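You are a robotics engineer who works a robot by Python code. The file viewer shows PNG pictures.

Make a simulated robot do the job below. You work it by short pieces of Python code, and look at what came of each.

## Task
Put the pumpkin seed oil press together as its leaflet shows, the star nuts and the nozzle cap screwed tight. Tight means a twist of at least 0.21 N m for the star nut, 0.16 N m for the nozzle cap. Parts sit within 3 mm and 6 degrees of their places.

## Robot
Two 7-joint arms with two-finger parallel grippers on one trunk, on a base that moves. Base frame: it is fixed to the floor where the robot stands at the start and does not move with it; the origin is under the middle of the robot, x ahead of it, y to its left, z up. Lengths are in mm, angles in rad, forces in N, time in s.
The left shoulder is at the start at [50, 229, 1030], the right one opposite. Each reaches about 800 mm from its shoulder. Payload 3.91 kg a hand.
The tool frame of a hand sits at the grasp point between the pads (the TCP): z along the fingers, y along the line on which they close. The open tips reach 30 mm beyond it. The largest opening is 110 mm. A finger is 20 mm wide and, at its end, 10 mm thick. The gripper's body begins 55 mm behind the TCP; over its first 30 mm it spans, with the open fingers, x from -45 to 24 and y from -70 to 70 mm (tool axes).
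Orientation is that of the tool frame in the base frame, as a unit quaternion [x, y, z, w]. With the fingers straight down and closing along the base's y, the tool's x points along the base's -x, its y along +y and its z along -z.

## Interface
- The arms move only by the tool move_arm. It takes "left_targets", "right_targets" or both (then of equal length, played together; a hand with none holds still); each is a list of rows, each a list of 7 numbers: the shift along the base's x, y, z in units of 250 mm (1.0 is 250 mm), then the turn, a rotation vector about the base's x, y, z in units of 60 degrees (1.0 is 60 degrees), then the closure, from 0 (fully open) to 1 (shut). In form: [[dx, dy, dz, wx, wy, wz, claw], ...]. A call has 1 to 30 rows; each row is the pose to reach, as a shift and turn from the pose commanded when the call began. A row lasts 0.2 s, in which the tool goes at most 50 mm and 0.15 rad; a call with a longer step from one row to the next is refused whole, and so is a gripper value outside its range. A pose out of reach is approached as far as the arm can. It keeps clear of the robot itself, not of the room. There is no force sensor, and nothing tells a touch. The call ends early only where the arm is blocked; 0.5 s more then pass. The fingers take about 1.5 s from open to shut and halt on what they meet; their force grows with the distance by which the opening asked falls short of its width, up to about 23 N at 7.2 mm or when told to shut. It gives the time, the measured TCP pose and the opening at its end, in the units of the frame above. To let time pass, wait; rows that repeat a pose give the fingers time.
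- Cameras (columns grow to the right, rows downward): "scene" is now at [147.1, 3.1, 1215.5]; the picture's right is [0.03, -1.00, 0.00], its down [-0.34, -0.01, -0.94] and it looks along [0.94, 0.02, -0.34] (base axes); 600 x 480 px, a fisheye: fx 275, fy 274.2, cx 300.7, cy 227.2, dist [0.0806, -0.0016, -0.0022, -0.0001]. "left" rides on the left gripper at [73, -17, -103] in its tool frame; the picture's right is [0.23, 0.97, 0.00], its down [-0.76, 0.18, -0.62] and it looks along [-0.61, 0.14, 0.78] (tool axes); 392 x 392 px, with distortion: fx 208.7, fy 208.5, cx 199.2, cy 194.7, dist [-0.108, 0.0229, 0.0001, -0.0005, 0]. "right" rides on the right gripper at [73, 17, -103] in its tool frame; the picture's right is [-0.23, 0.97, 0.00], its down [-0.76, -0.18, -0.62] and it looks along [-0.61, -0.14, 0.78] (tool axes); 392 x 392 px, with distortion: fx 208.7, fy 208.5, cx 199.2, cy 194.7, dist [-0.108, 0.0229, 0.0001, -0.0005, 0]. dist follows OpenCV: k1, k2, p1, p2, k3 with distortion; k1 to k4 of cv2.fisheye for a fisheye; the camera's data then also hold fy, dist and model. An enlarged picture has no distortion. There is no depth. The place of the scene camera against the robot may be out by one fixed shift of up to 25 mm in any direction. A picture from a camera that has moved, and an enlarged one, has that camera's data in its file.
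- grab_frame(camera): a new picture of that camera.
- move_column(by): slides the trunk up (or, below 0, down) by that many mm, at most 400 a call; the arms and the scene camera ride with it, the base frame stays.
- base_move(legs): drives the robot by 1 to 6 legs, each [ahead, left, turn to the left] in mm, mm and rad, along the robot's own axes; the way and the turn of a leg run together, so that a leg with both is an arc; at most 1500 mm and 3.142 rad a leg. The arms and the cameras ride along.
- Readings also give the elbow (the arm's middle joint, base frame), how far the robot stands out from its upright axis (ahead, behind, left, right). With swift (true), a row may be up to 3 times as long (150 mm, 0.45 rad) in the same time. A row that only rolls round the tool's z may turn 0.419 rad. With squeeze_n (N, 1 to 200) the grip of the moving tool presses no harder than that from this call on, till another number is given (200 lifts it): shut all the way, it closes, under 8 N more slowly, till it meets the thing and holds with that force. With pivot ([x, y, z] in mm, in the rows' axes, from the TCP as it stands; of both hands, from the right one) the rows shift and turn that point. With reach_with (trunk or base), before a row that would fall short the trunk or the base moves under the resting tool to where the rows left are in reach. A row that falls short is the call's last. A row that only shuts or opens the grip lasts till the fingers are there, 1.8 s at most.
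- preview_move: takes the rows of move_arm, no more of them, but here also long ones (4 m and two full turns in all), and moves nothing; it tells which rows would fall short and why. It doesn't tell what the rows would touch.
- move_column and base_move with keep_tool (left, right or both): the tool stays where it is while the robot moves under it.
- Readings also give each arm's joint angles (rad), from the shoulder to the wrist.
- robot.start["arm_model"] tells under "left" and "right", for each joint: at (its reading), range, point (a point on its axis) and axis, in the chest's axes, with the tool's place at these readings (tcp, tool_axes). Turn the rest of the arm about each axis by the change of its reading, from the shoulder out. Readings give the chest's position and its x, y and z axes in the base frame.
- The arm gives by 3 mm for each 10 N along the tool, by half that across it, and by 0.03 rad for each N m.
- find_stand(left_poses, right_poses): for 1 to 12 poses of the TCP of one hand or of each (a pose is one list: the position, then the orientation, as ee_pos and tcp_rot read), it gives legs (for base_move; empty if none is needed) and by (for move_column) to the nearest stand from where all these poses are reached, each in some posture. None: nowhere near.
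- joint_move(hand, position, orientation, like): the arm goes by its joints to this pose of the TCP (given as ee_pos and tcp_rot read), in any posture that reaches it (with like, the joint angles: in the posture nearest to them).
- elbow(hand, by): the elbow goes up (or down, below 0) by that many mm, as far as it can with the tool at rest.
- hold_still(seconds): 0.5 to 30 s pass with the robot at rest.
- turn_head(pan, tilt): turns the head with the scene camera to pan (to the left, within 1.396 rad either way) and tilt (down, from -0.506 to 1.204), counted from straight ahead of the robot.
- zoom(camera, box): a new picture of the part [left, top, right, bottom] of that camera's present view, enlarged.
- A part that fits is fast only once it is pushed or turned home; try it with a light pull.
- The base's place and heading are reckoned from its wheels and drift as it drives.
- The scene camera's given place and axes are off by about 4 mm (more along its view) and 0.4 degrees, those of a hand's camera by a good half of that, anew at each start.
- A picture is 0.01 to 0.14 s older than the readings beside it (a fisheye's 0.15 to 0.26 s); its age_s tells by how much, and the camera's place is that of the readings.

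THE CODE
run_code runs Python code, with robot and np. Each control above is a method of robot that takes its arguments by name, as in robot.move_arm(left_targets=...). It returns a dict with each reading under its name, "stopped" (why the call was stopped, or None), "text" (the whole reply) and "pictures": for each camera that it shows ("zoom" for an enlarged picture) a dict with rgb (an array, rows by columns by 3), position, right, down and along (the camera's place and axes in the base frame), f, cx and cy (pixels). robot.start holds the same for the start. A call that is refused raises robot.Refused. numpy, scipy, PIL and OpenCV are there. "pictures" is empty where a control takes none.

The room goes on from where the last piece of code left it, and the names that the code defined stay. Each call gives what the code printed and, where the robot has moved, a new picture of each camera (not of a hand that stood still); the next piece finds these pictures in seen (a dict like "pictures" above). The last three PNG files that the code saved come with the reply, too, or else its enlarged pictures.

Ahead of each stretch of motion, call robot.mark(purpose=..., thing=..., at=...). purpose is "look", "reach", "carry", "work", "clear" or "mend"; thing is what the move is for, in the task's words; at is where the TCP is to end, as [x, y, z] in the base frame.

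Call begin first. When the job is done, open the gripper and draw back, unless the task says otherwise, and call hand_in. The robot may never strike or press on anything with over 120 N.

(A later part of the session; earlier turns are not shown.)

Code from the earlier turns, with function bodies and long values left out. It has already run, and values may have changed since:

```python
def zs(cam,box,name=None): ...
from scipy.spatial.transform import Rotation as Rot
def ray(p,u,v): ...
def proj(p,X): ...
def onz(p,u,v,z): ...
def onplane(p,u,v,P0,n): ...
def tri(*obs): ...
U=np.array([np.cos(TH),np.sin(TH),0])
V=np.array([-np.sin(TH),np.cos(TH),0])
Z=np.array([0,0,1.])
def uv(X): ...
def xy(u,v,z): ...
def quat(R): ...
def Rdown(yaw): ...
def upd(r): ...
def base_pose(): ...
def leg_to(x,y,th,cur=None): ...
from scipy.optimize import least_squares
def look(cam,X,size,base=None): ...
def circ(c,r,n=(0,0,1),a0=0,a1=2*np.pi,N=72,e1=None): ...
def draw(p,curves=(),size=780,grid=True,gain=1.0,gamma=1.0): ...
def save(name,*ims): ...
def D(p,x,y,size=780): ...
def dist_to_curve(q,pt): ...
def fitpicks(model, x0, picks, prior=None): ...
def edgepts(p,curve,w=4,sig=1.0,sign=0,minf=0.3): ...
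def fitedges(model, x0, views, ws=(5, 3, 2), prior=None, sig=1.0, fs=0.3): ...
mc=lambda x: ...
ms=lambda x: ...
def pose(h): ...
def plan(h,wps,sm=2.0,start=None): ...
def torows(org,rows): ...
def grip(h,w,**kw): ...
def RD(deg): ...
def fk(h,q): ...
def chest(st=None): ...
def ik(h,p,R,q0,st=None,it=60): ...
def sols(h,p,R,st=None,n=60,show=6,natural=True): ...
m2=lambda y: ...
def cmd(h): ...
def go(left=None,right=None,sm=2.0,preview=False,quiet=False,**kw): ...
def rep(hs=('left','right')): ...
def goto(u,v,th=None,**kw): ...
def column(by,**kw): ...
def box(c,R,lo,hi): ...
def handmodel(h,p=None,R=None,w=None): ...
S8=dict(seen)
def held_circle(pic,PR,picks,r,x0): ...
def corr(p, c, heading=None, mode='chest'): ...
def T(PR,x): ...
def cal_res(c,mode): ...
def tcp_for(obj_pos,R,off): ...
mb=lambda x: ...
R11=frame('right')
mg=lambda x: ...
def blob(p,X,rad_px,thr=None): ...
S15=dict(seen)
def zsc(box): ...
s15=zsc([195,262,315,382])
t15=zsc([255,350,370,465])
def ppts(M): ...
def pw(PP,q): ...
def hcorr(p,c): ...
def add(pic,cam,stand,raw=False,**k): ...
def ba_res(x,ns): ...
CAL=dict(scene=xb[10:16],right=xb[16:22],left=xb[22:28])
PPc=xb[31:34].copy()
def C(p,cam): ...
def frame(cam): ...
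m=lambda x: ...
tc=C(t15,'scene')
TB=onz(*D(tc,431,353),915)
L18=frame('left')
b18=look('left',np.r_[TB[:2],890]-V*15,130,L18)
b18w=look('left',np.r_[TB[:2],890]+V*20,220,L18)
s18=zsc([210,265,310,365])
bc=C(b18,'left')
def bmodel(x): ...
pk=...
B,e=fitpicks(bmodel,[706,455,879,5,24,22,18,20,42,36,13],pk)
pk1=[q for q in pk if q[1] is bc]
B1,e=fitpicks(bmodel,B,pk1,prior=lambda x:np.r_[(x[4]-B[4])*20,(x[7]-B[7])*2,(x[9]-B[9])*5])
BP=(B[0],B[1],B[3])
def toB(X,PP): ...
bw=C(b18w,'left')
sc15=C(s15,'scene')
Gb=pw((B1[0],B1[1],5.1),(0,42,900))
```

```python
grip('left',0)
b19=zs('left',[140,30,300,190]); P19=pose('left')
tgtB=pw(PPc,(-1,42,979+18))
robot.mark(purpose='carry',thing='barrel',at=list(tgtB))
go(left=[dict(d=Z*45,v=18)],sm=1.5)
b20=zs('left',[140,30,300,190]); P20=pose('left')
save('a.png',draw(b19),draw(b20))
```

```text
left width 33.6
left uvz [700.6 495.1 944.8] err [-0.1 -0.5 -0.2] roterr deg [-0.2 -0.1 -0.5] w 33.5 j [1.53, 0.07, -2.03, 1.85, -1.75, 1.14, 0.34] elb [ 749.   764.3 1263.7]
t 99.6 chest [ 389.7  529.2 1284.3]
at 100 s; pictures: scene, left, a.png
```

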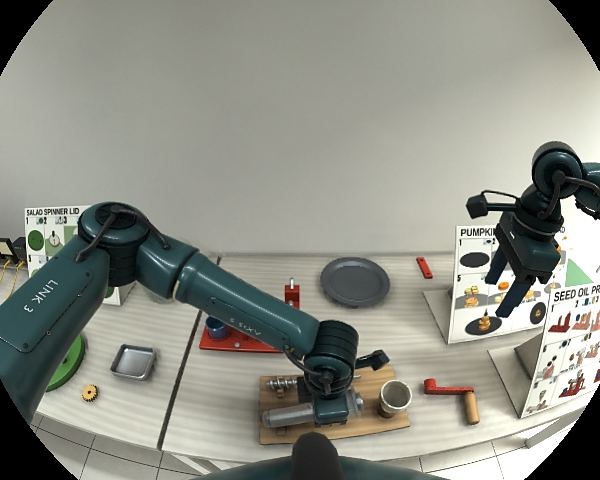

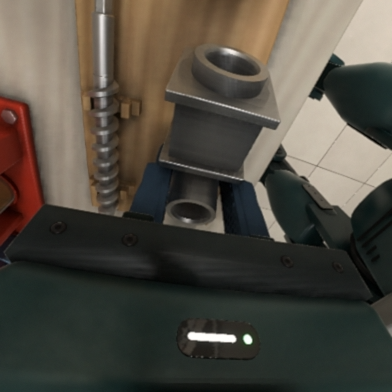

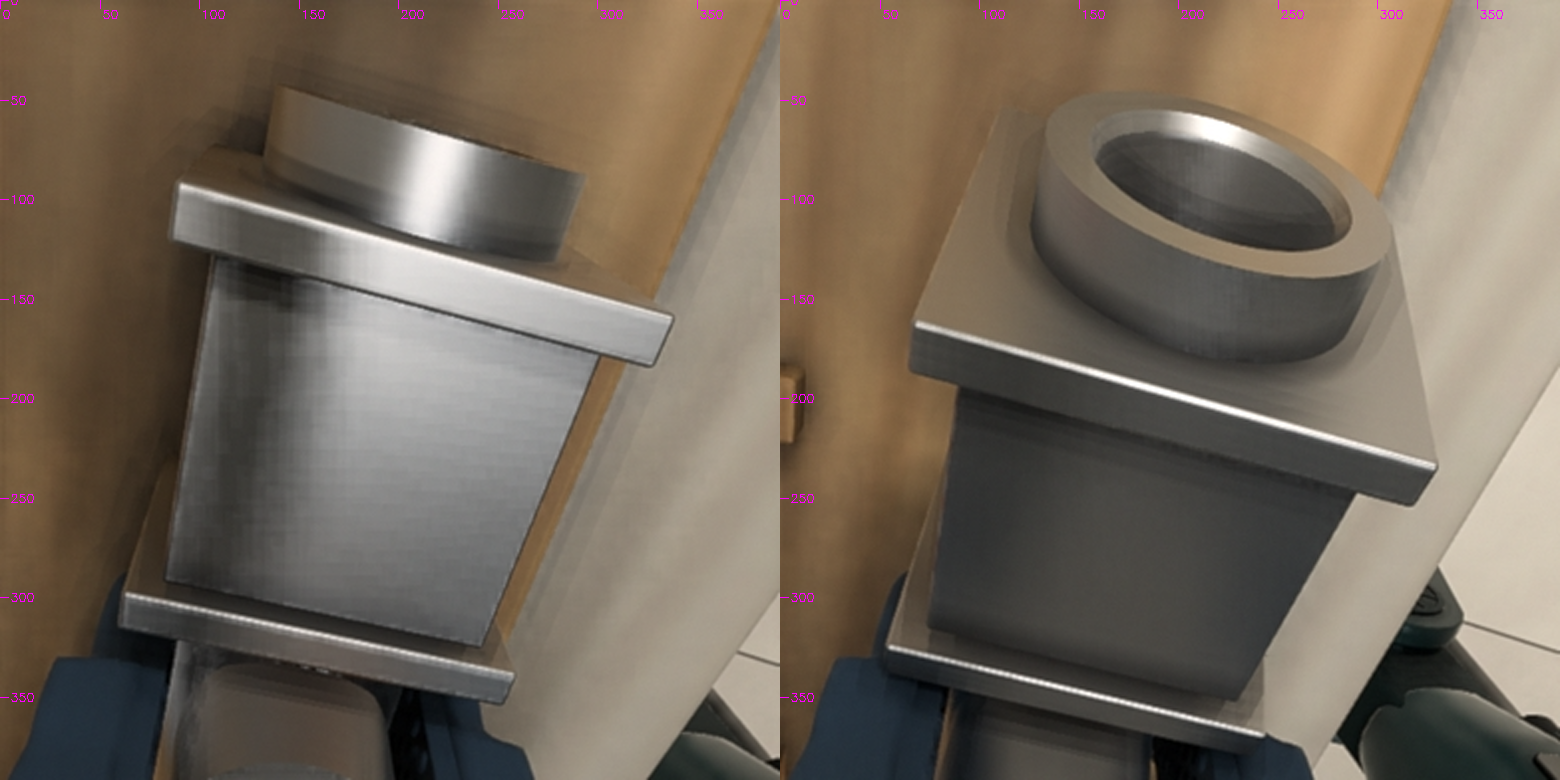

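```python
robot.mark(purpose='mend',thing='barrel',at=list(Gb))
go(left=[dict(d=Z*-46,v=12)],sm=1.5)
b21=zs('left',[140,30,300,190]); s21=zsc([255,365,365,475])
save('a.png',draw(b21),draw(s21))
```

```text
left uvz [700.3 492.  906.5] err [-0.4 -3.6  7.5] roterr deg [-0.3 -0.2 -0.5] w 33.6 j [1.45, 0.04, -2.09, 1.77, -1.82, 1.09, 0.33] elb [ 744.6  752.9 1237.1]
t 101.1 chest [ 388.7  528.8 1285.2]
at 101 s; pictures: scene, left, a.png
```

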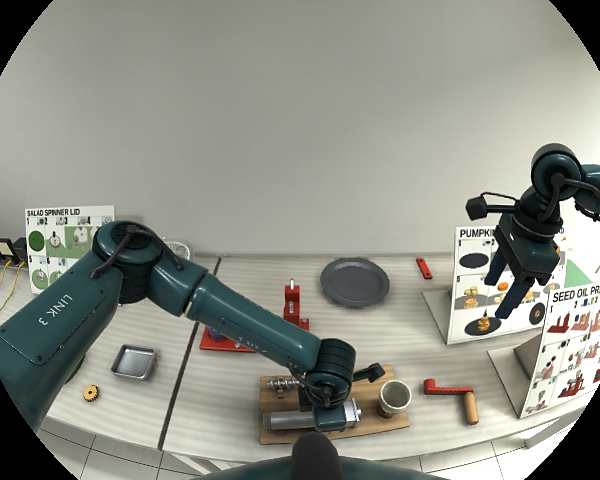

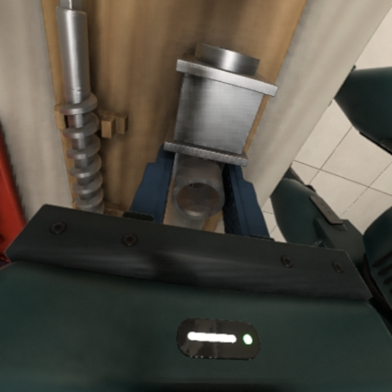

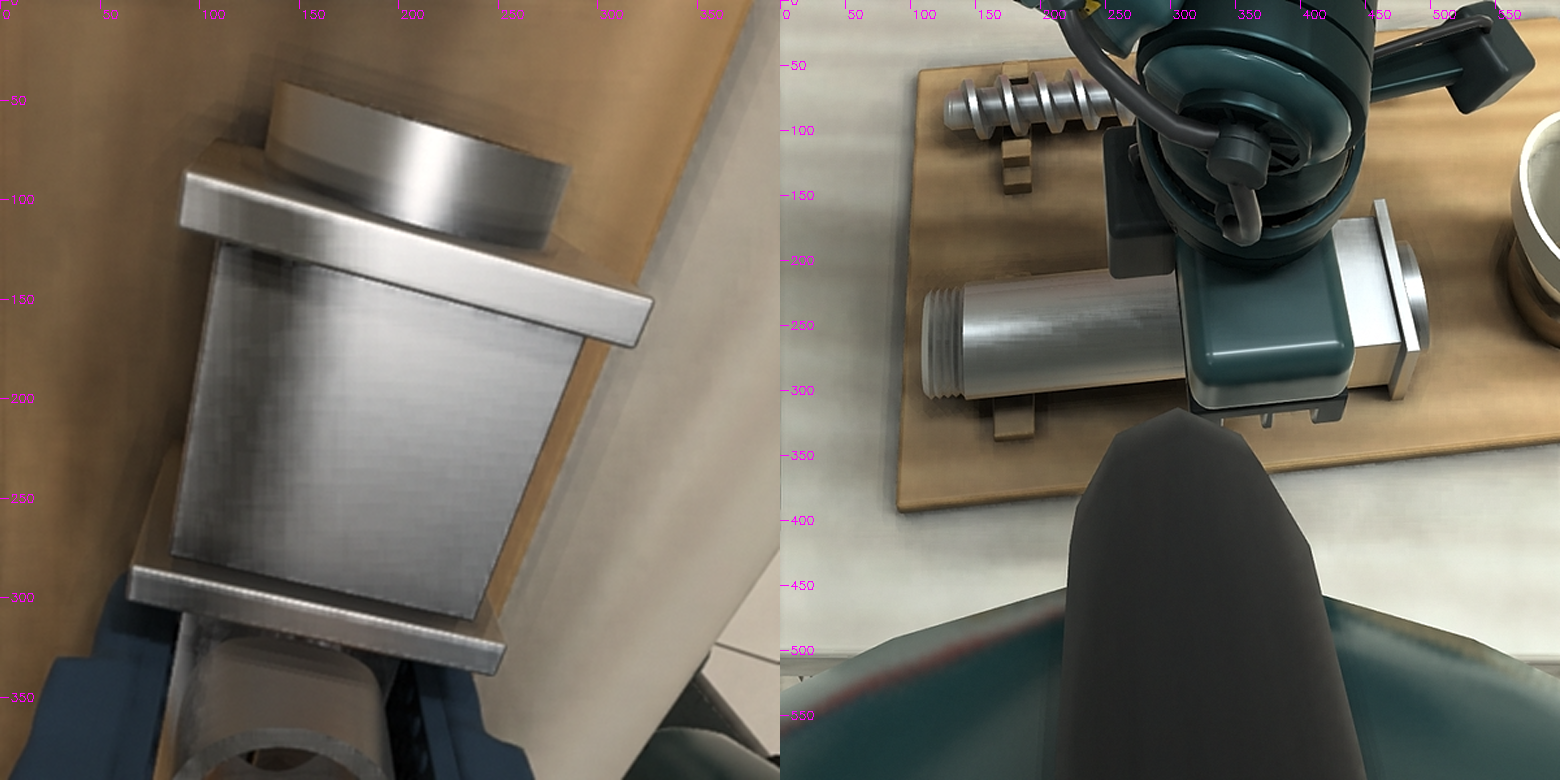

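```python
def fitB_hand(pic,picks,x0,cam='left',raw=False):
    pc=pic if raw else C(pic,cam)
    x,e=fitpicks(lambda y:bmodel(np.r_[y,B1[4:]]),x0,[(i,*D(pc,*q)) for i,q in picks]); return x,e
pk19=[(0,(177,182)),(1,(674,315)),(2,(172,238)),(3,(654,367)),(4,(124,592)),(5,(515,673)),(6,(119,626)),(7,(501,703))]
pk21=[(0,(187,171)),(1,(655,298)),(2,(181,224)),(3,(636,347)),(4,(133,566)),(5,(505,644)),(6,(128,598)),(7,(495,674))]
print(fitB_hand(b19,pk19,B1[:4]),fitB_hand(b19,pk19,B1[:4],raw=True))
Bn,e=fitB_hand(b21,pk21,B1[:4]); print(Bn,e,fitB_hand(b21,pk21,B1[:4],raw=True))
Tn=pw((Bn[0],Bn[1],Bn[3]),(0,41.5,0)); print(uv(Tn)); assert np.linalg.norm(uv(Tn)[:2]-[700,494])<8
go(left=[dict(d=Z*7+V*-3,w=52,t=2.5)],sm=0.5,quiet=True)
go(left=[dict(p=Tn+Z*968,v=25),dict(p=Tn+Z*972,R=RD(180+Bn[3]),w=46,om=0.3)])
L22=frame('left'); b22=look('left',Tn+Z*905-V*15,120,L22)
BPn=np.r_[Bn,B1[4:]]
save('a.png',draw(C(b22,'left'),bmodel(BPn)))
```

```text
(array([704.9, 453.9, 883.5,   5. ]), np.float64(0.1254406863847747)) (array([705.8, 452.4, 882.9,   4.8]), np.float64(0.12852102815838518))
[703.9 453.5 883.9   4.9] 0.1568736355454466 (array([704.8, 452.1, 883.3,   4.8]), np.float64(0.15330446477606807))
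[700.3 494.9   0. ]
Traceback (most recent call last):
  File "code57", line 11, in <module>
    go(left=[dict(p=Tn+Z*968,v=25),dict(p=Tn+Z*972,R=RD(180+Bn[3]),w=46,om=0.3)])
    ~~^^^^^^^^^^^^^^^^^^^^^^^^^^^^^^^^^^^^^^^^^^^^^^^^^^^^^^^^^^^^^^^^^^^^^^^^^^^
  File "code27", line 15, in go
    r=upd(robot.move_arm(**{h+'_targets':torows(org[h],v[1][i:i+30]) for h,v in pl.items()},**kw))
          ~~~~~~~~~~~~~~^^^^^^^^^^^^^^^^^^^^^^^^^^^^^^^^^^^^^^^^^^^^^^^^^^^^^^^^^^^^^^^^^^^^^^^^^
Refused: row 5 steps farther than a row can; nothing moved
at 102 s; pictures: scene, left
```

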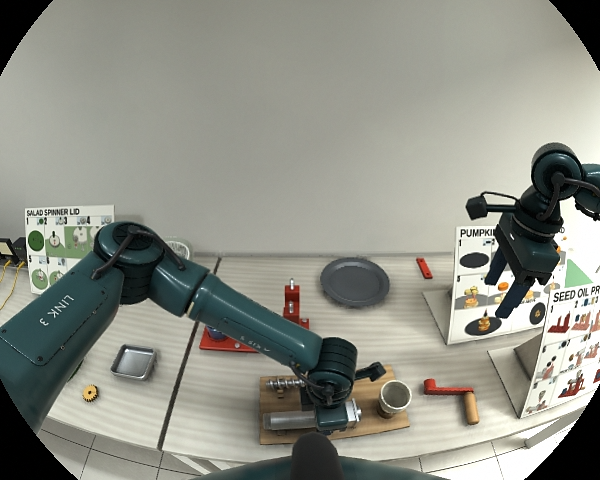

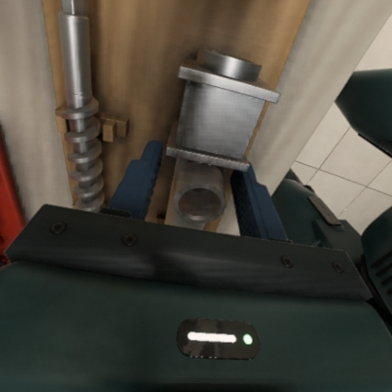

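```python
go(left=[dict(p=Tn+Z*966,v=25),dict(p=Tn+Z*970,R=RD(180+Bn[3]),w=46)])
L22=frame('left'); b22=look('left',Tn+Z*905-V*15,120,L22)
BPn=np.r_[Bn,B1[4:]]
save('a.png',draw(C(b22,'left'),bmodel(BPn)),draw(b22,bmodel(BPn)))
```

```text
left uvz [698.6 493.5 968.5] err [-1.7 -1.4 -1.5] roterr deg [-0.2 -0.1 -0. ] w 45.9 j [1.5, 0.12, -1.92, 1.88, -1.76, 1.25, 1.9] elb [ 747.8  773.6 1254.3]
t 105.9 chest [ 389.8  528.5 1285.2]
at 106 s; pictures: scene, left, a.png
```

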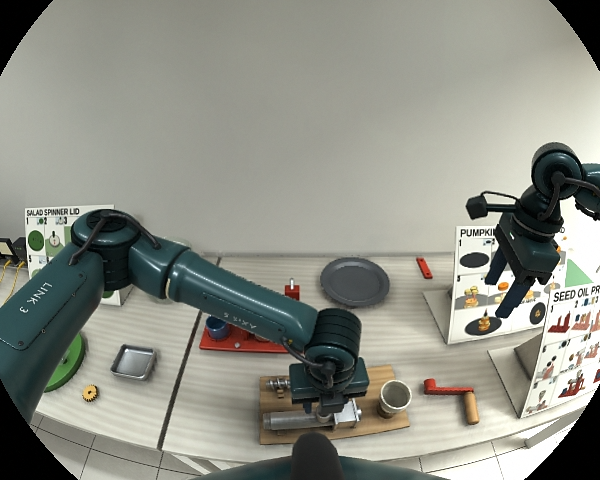

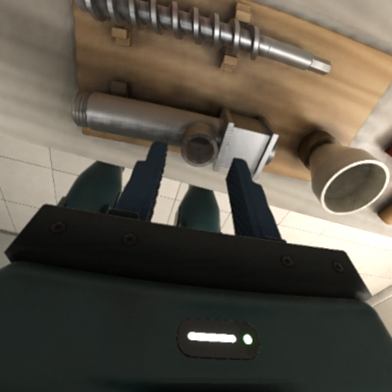

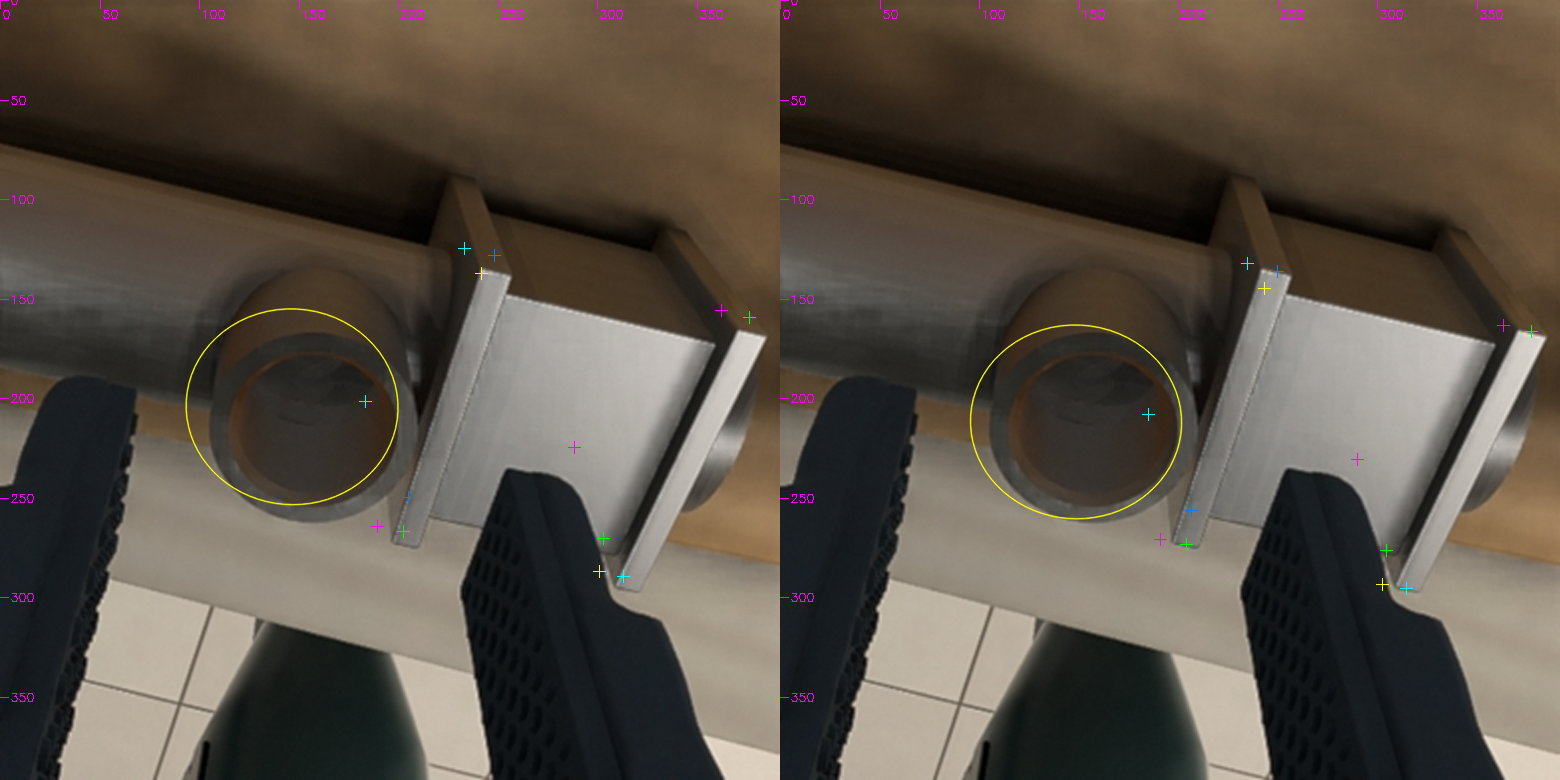

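```python
CAL['left']=np.zeros(6)
pk22=[(6,(481,270)),(4,(510,276)),(7,(392,542)),(5,(419,547)),(2,(738,330)),(0,(766,336)),(3,(614,586)),(1,(639,591)),(13,(210,425)),(13,(312,333)),(13,(417,430)),(13,(312,522))]
Bn,e=fitB_hand(b22,pk22,Bn,raw=True); print(Bn,e)
scr22=zs('left',[60,0,350,110]); scr22b=zs('left',[255,15,345,105]); hop22=zs('left',[290,110,392,220])
Tn=pw((Bn[0],Bn[1],Bn[3]),(0,41.5,0)); print(uv(Tn)); assert np.linalg.norm(uv(Tn)[:2]-[700,493])<8 and abs(Bn[2]-883)<3
dz=Bn[2]+56-pose('left')[0][2]; dxy=Tn-pose('left')[0]; dxy[2]=0
robot.mark(purpose='reach',thing='barrel',at=list(Tn+Z*(Bn[2]+56)))
go(left=[dict(d=dxy+Z*-8,v=12),dict(d=Z*(dz+8),v=12)],sm=1.0)
grip('left',0)
b23=zs('left',[150,110,300,260]); P23=pose('left')
go(left=[dict(d=Z*30,v=15)],sm=1.5)
b24=zs('left',[150,110,300,260]); P24=pose('left')
save('a.png',draw(b23),draw(b24))
```

```text
[703.7 451.  883.4   5. ] 0.198081207214347
[700.  492.3   0. ]
left uvz [700.6 492.4 940.5] err [-1.2 -1.3 -0.4] roterr deg [-0.2  0.  -0. ] w 45.9 j [1.44, 0.1, -1.96, 1.83, -1.81, 1.22, 1.88] elb [ 745.3  769.3 1238.1]
t 107.0 chest [ 389.8  528.5 1285.2]
left width 29.7
left uvz [702.  491.8 970.7] err [ 0.3 -1.9 -0.2] roterr deg [-0.2  0.  -0. ] w 29.7 j [1.52, 0.11, -1.91, 1.88, -1.74, 1.25, 1.89] elb [ 747.8  772.1 1254.2]
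t 109.1 chest [ 390.3  527.6 1280.6]
at 109 s; pictures: scene, left, a.png
```

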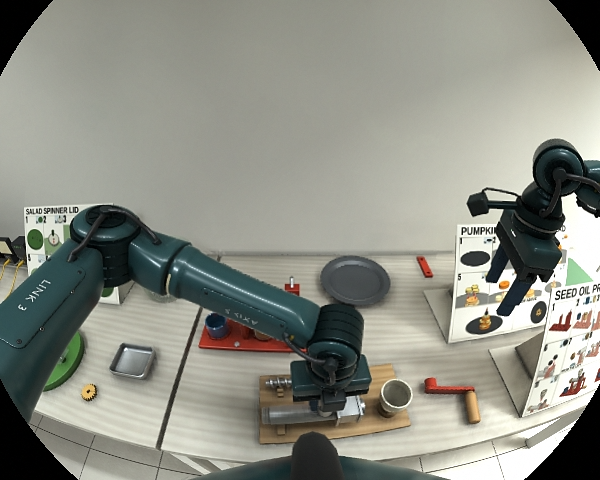

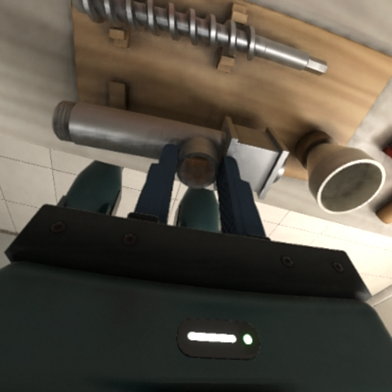

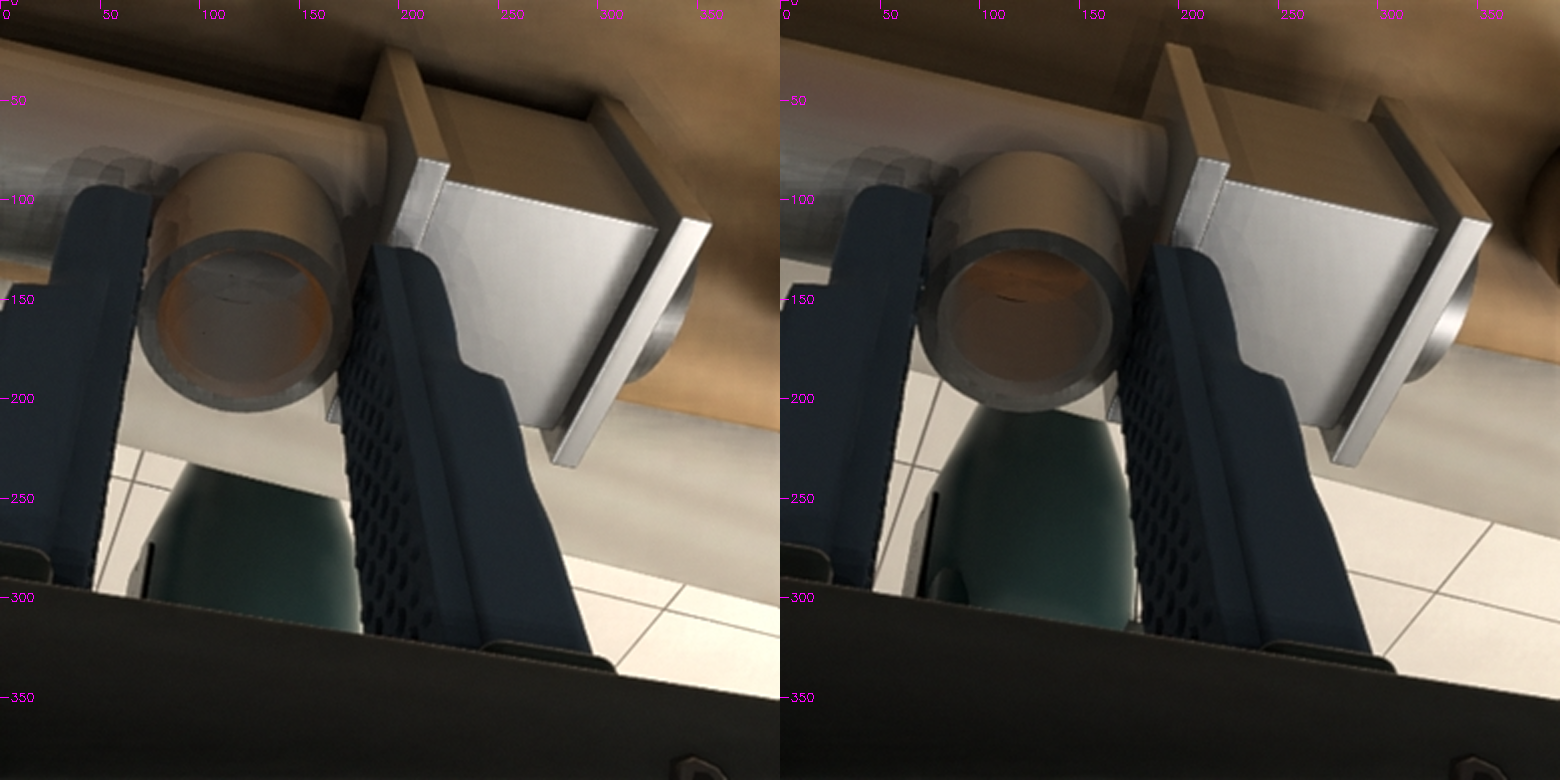

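```python
pk24=[(6,(1199,157)),(4,(1230,163)),(2,(1465,217)),(0,(1492,223)),(3,(1332,463)),(1,(1355,467)),(13,(917,320)),(13,(1025,229)),(13,(1131,325)),(13,(1025,412))]
B24,e=fitB_hand(b24,pk24,Bn+[1,0,30,0],raw=True); print(B24,e)
BinT=P24[1].T@(xy(*B24[:3])-P24[0]); print('block centre in tool',BinT)
yawT=np.degrees(np.arctan2(*(uv(-P24[1][:,0])[[1,0]]))); dyaw=B24[3]-(yawT-180)%360; print(yawT,dyaw)
assert abs(dyaw)<2
R_=RD(180+PPc[2]-dyaw); tgtB=tcp_for(pw(PPc,(-2,0,979)),R_,BinT); print(uv(tgtB))
robot.mark(purpose='carry',thing='barrel',at=list(tgtB))
go(left=[dict(p=xy(740,520,1090),v=35),dict(p=xy(840,580,1130),R=R_,v=35),dict(p=tgtB+Z*92,v=30),dict(p=tgtB+Z*45,v=18)])
L25=frame('left'); P25=pose('left')
b25=look('left',pw(PPc,(10,0,1000)),110,L25); s25=zsc([235,250,325,340])
save('a.png',draw(b25),draw(s25))
```

```text
[704.5 450.4 914.4   4.9] 0.1851350396076966
block centre in tool [-1.  41.2 56.5]
-175.1160646900128 0.005612808716715101
[ 916.3  600.8 1035.5]
left uvz [ 917.   598.3 1080.3] err [ 0.7 -2.5 -0.2] roterr deg [ 0.   0.  -0.1] w 29.7 j [1.66, 0.33, -1.73, 1.34, -1.46, 1.46, 1.01] elb [ 739.3  841.6 1300.3]
t 113.1 chest [ 389.6  529.  1278.7]
at 113 s; pictures: scene, left, a.png
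```

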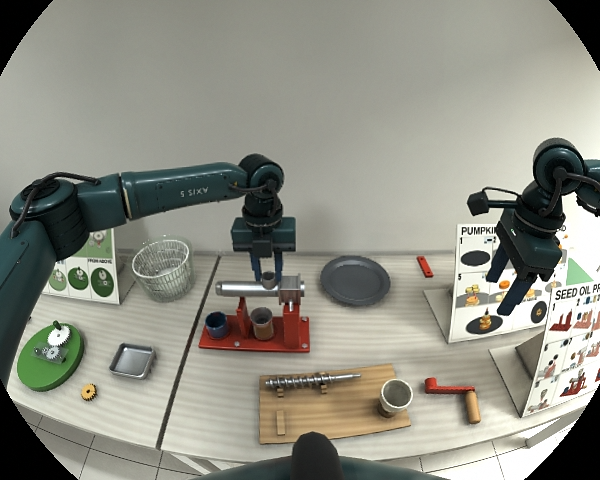

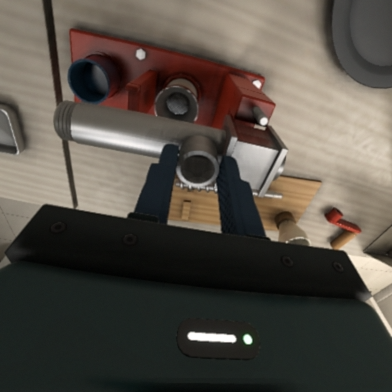

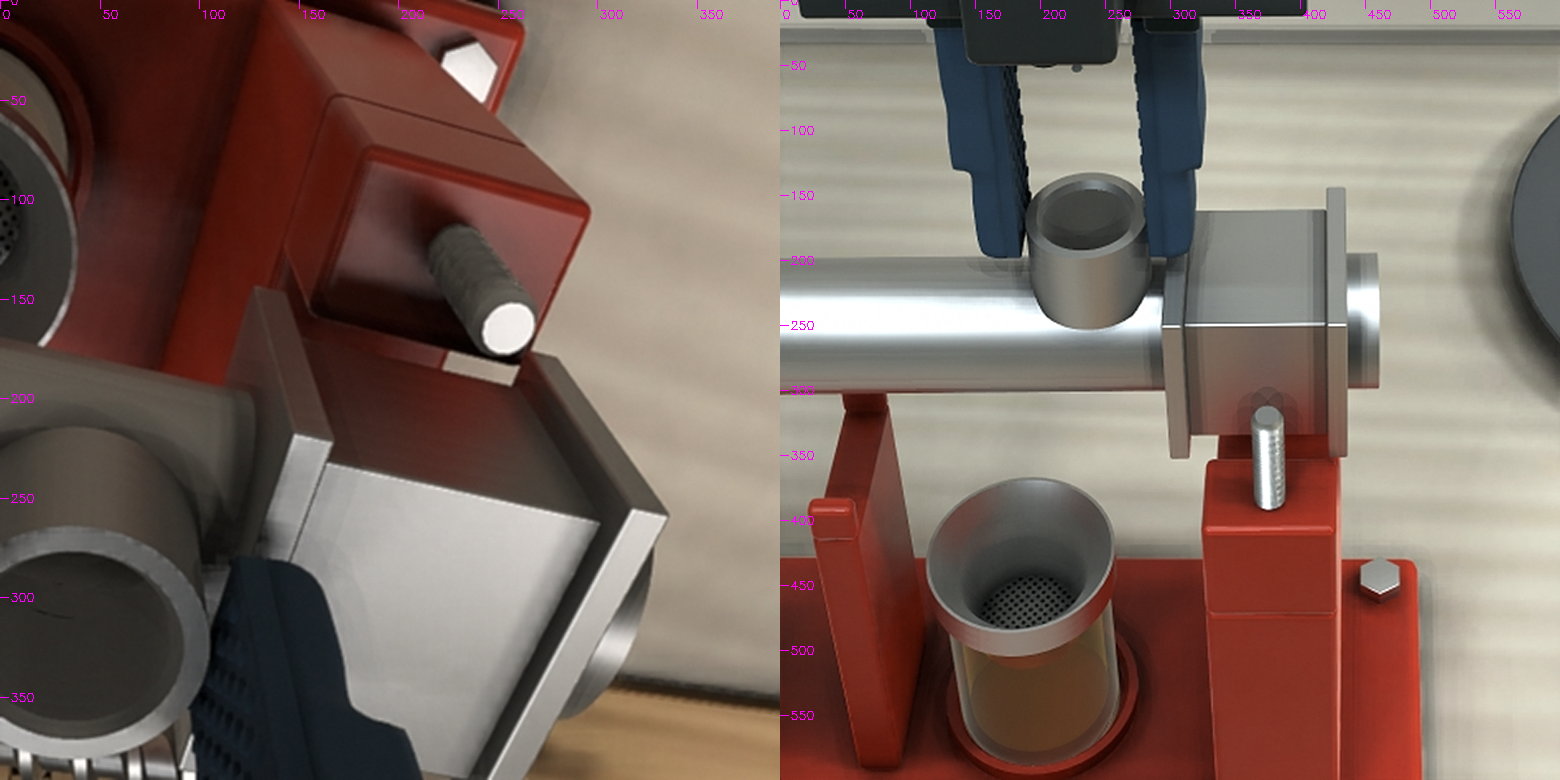

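```python
sc=C(s25,'scene')
def res25(x,show=False):
    Bx=x[0:4]; PP=x[4:7]; hw,ao,ai,zc,zs_=x[7:12]; e=x[12:15]; f,fo,fi=x[15:18]
    s2=hcorr(sc,np.r_[e,0,0,0]); o=[]
    WB=lambda a,b,z:pw((Bx[0],Bx[1],Bx[3]),(a,b,Bx[2]+z)); WP=lambda a,b,z:pw(PP,(a,b,z))
    L=[(b25,(365,146),WP(ao,hw,zc)),(b25,(591,208),WP(ao,-hw,zc)),(b25,(308,317),WP(ai,hw,zc)),(b25,(508,327),WP(34,0,zs_)),(b25,(470,72),WP(40,-29.3,866.5)),
       (b25,(256,286),WB(f,fo,-f)),(b25,(286,293),WB(f,fi,-f)),(b25,(533,354),WB(f,-fi,-f)),(b25,(556,359),WB(f,-fo,-f)),(b25,(294,433),WB(f,fo,f)),(b25,(333,441),WB(f,fi,f)),(b25,(632,509),WB(f,-fi,f)),(b25,(669,516),WB(f,-fo,f)),
       (s2,(1202,528),WP(-ao,hw,zc)),(s2,(1336,528),WP(-ao,-hw,zc)),(s2,(1207,460),WP(-ai,hw,zc)),(s2,(1340,460),WP(-ai,-hw,zc)),(s2,(1268,414),WP(-34,0,zs_)),(s2,(1380,577),WP(40,-29.3,866.5)),
       (s2,(1171,457),WB(-f,fo,-f)),(s2,(1190,457),WB(-f,fi,-f)),(s2,(1328,456),WB(-f,-fi,-f)),(s2,(1347,456),WB(-f,-fo,-f)),(s2,(1163,325),WB(-f,fo,f)),(s2,(1183,325),WB(-f,fi,f)),(s2,(1327,324),WB(-f,-fi,f)),(s2,(1346,324),WB(-f,-fo,f)),(s2,(1327,188),WB(f,-fi,f)),(s2,(1345,188),WB(f,-fo,f))]
    for p,q,X in L: o.extend((proj(p,X)-D(p,*q)[1:])*np.linalg.norm(X-p['position'])/p['f']/0.3)
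    o.extend(e/3); o.append((f-23.5)/0.2); o.append((zs_-1021)/2)
    return np.array(o)
s_=least_squares(res25,[916,557,1024,0.5,915,555,0.5,16.2,43,22,989,1021,0,0,0,23.5,22,17.4]); x=s_.x; print(np.round(x,2).tolist(),np.sqrt(np.mean(s_.fun**2)))
X25=x.copy()
# yaw of the tube against the thin post, from the wide hand view
w25=zs('left',[45,15,215,185]); save('a.png',draw(w25,[pw(x[4:7],np.linspace((0,0,973),(0,160,973),9)),pw(x[4:7],(21.5,114.1,973))[None],pw(x[4:7],(40,131.8,866.5))[None],circ(pw((x[0],x[1],x[3]),(0,140,x[2])),17,n=V)]))
```

```text
[915.15, 558.54, 1019.41, 0.95, 915.3, 555.15, 0.66, 16.43, 42.52, 20.71, 991.41, 1022.97, 1.81, -0.56, -2.84, 23.63, 22.03, 17.57] 1.080313191088905
at 113 s; pictures: a.png
```

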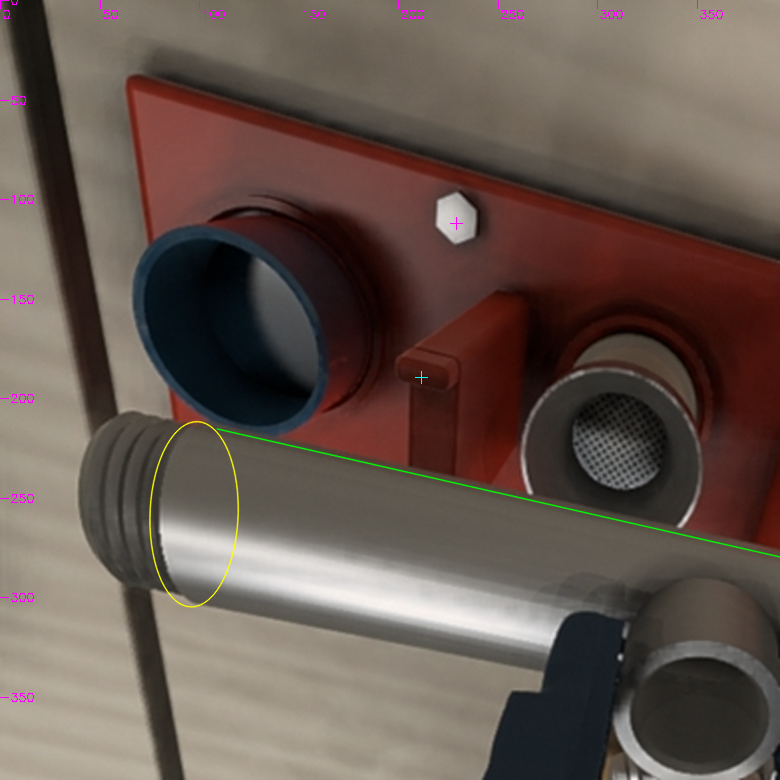

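```python
go(left=[dict(d=xy(0.3,-3.6,-2),R=Rot.from_euler('z',-0.25,degrees=True).as_matrix()@cmd('left')[1],t=2)],sm=0.5)
s26=zsc([260,262,320,322]); b26=look('left',pw(PPc,(22,0,992)),60)
save('a.png',draw(b26),draw(s26))
```

```text
left uvz [ 917.4  595.  1077.9] err [ 0.8 -2.2 -0.6] roterr deg [0.  0.  0.1] w 29.7 j [1.65, 0.32, -1.73, 1.34, -1.47, 1.46, 1.01] elb [ 739.3  836.2 1300.8]
t 114.0 chest [ 389.6  528.9 1278.7]
at 114 s; pictures: scene, left, a.png
```

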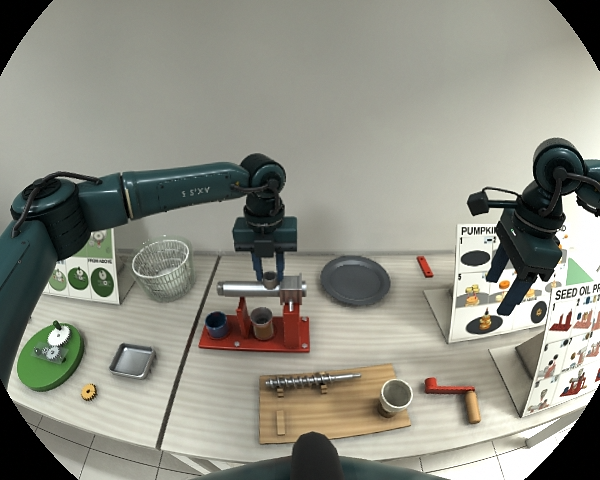

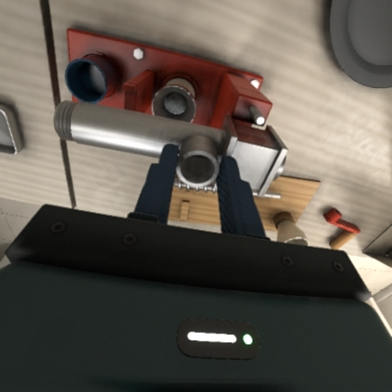

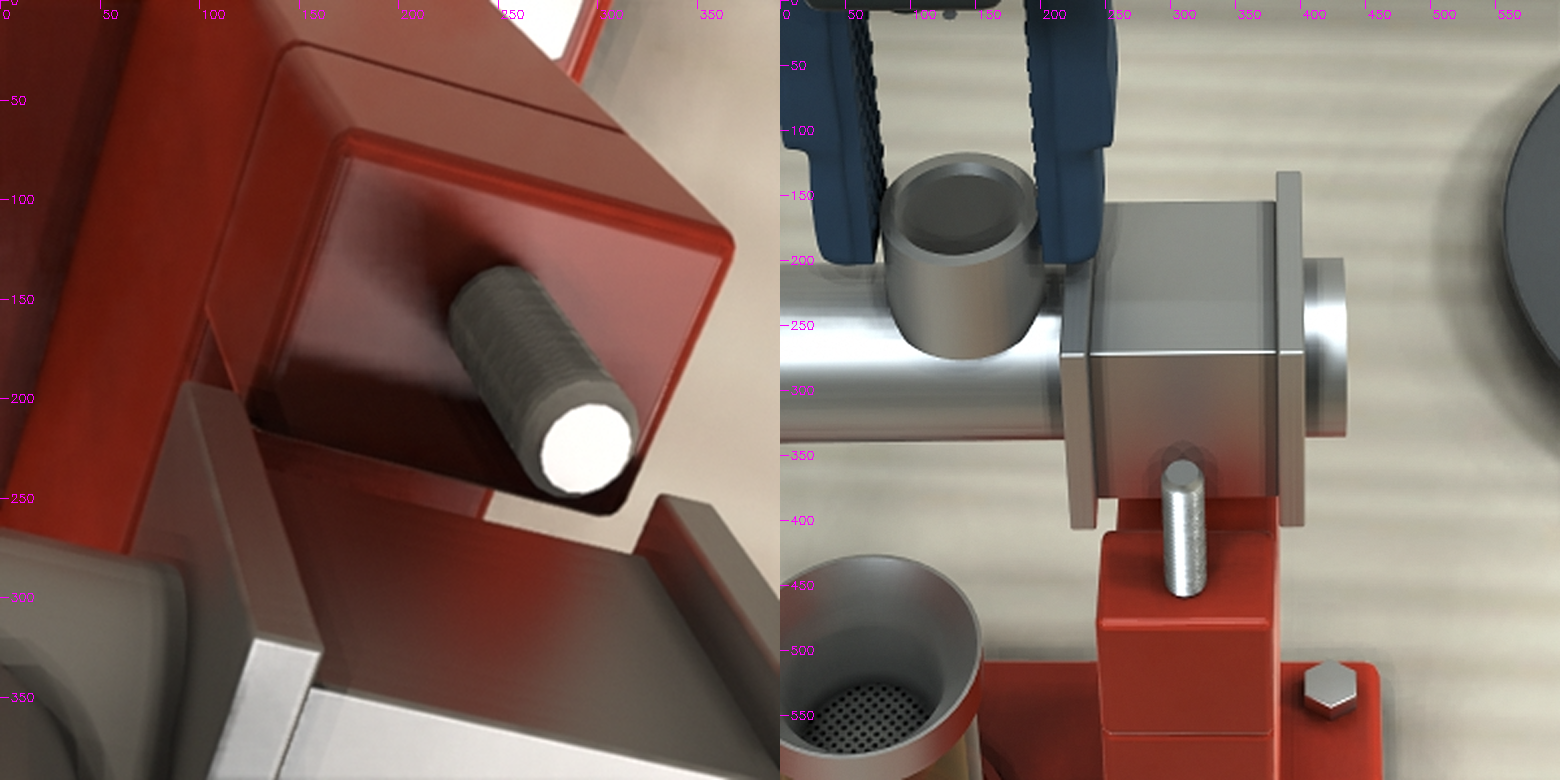

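```python
go(left=[dict(d=Z*-12,v=6)],sm=1.0)
e=pose('left')[0]-cmd('left')[0]
if e[2]<1.5:
    go(left=[dict(d=Z*-20,v=10),dict(d=Z*-7,v=5)],sm=1.0)
s27=zsc([220,262,320,362]); b27=look('left',pw(PPc,(0,30,985)),150)
save('a.png',draw(b27),draw(s27))
```

```text
left uvz [ 916.3  596.7 1064.1] err [-0.4 -0.5 -2.4] roterr deg [0.  0.  0.1] w 29.7 j [1.63, 0.32, -1.74, 1.34, -1.48, 1.44, 1.01] elb [ 739.4  835.1 1295.4]
t 114.9 chest [ 389.8  529.  1278.7]
left uvz [ 916.3  596.4 1040.7] err [-0.3 -0.8  1.2] roterr deg [-0.  -0.1  0.1] w 29.7 j [1.59, 0.31, -1.76, 1.32, -1.51, 1.4, 1.01] elb [ 739.   835.1 1278.1]
t 116.2 chest [ 389.2  529.  1278.8]
at 116 s; pictures: scene, left, a.png
```

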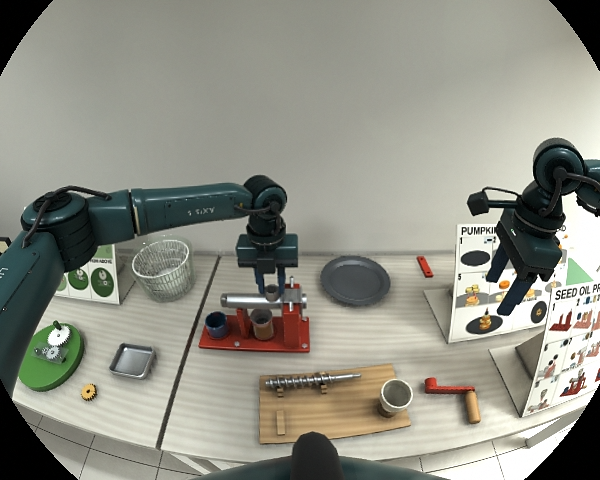

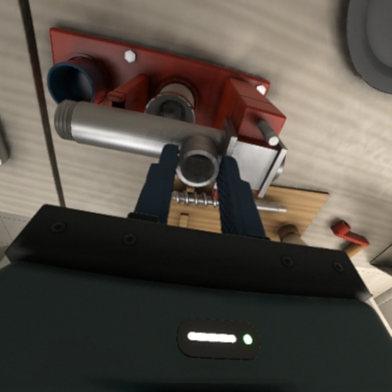

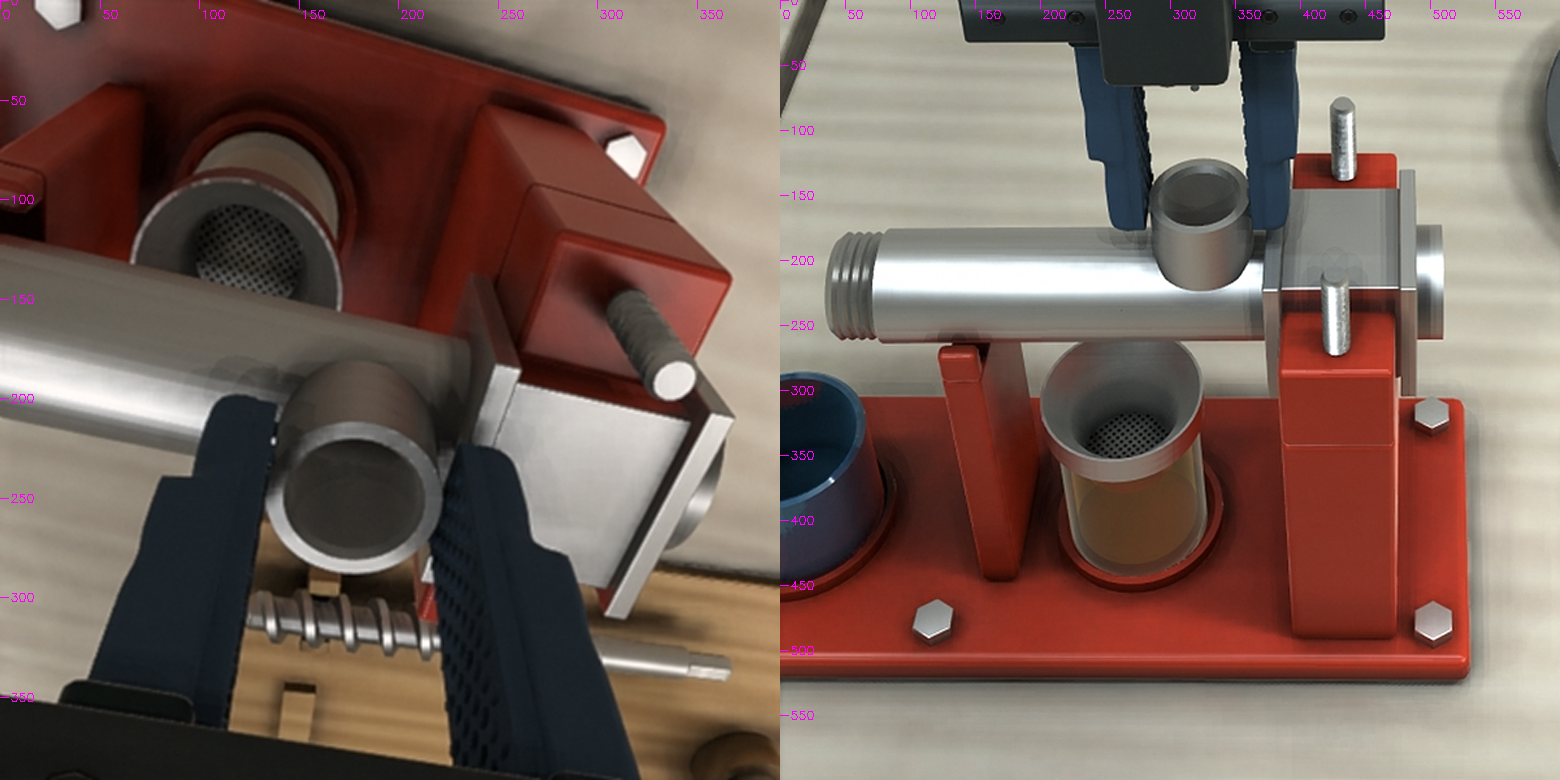

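```python
robot.mark(purpose='clear',thing='barrel',at=list(xy(800,680,1200)))
go(left=[dict(d=Z*1,w=41,t=2)],sm=0.5,quiet=True)
go(left=[dict(d=Z*45,v=25),dict(p=xy(860,680,1200),w=45)])
s28=zsc([200,255,320,375])
save('a.png',draw(s28)); save('b.png',draw(R11,gamma=0.6),draw(S8['right'],gamma=0.6)); save('c.png',draw(L18,gamma=0.6),draw(S15['left'],gamma=0.6))
```

```text
left uvz [ 860.3  678.4 1199.3] err [ 0.3 -1.6 -0.7] roterr deg [-0.1  0.2 -0.3] w 45.1 j [1.86, 0.63, -1.63, 1.66, -1.32, 1.66, 1.03] elb [ 690.3  923.4 1355. ]
t 119.7 chest [ 389.5  529.  1283.1]
at 120 s; pictures: scene, left, a.png, b.png, c.png
```

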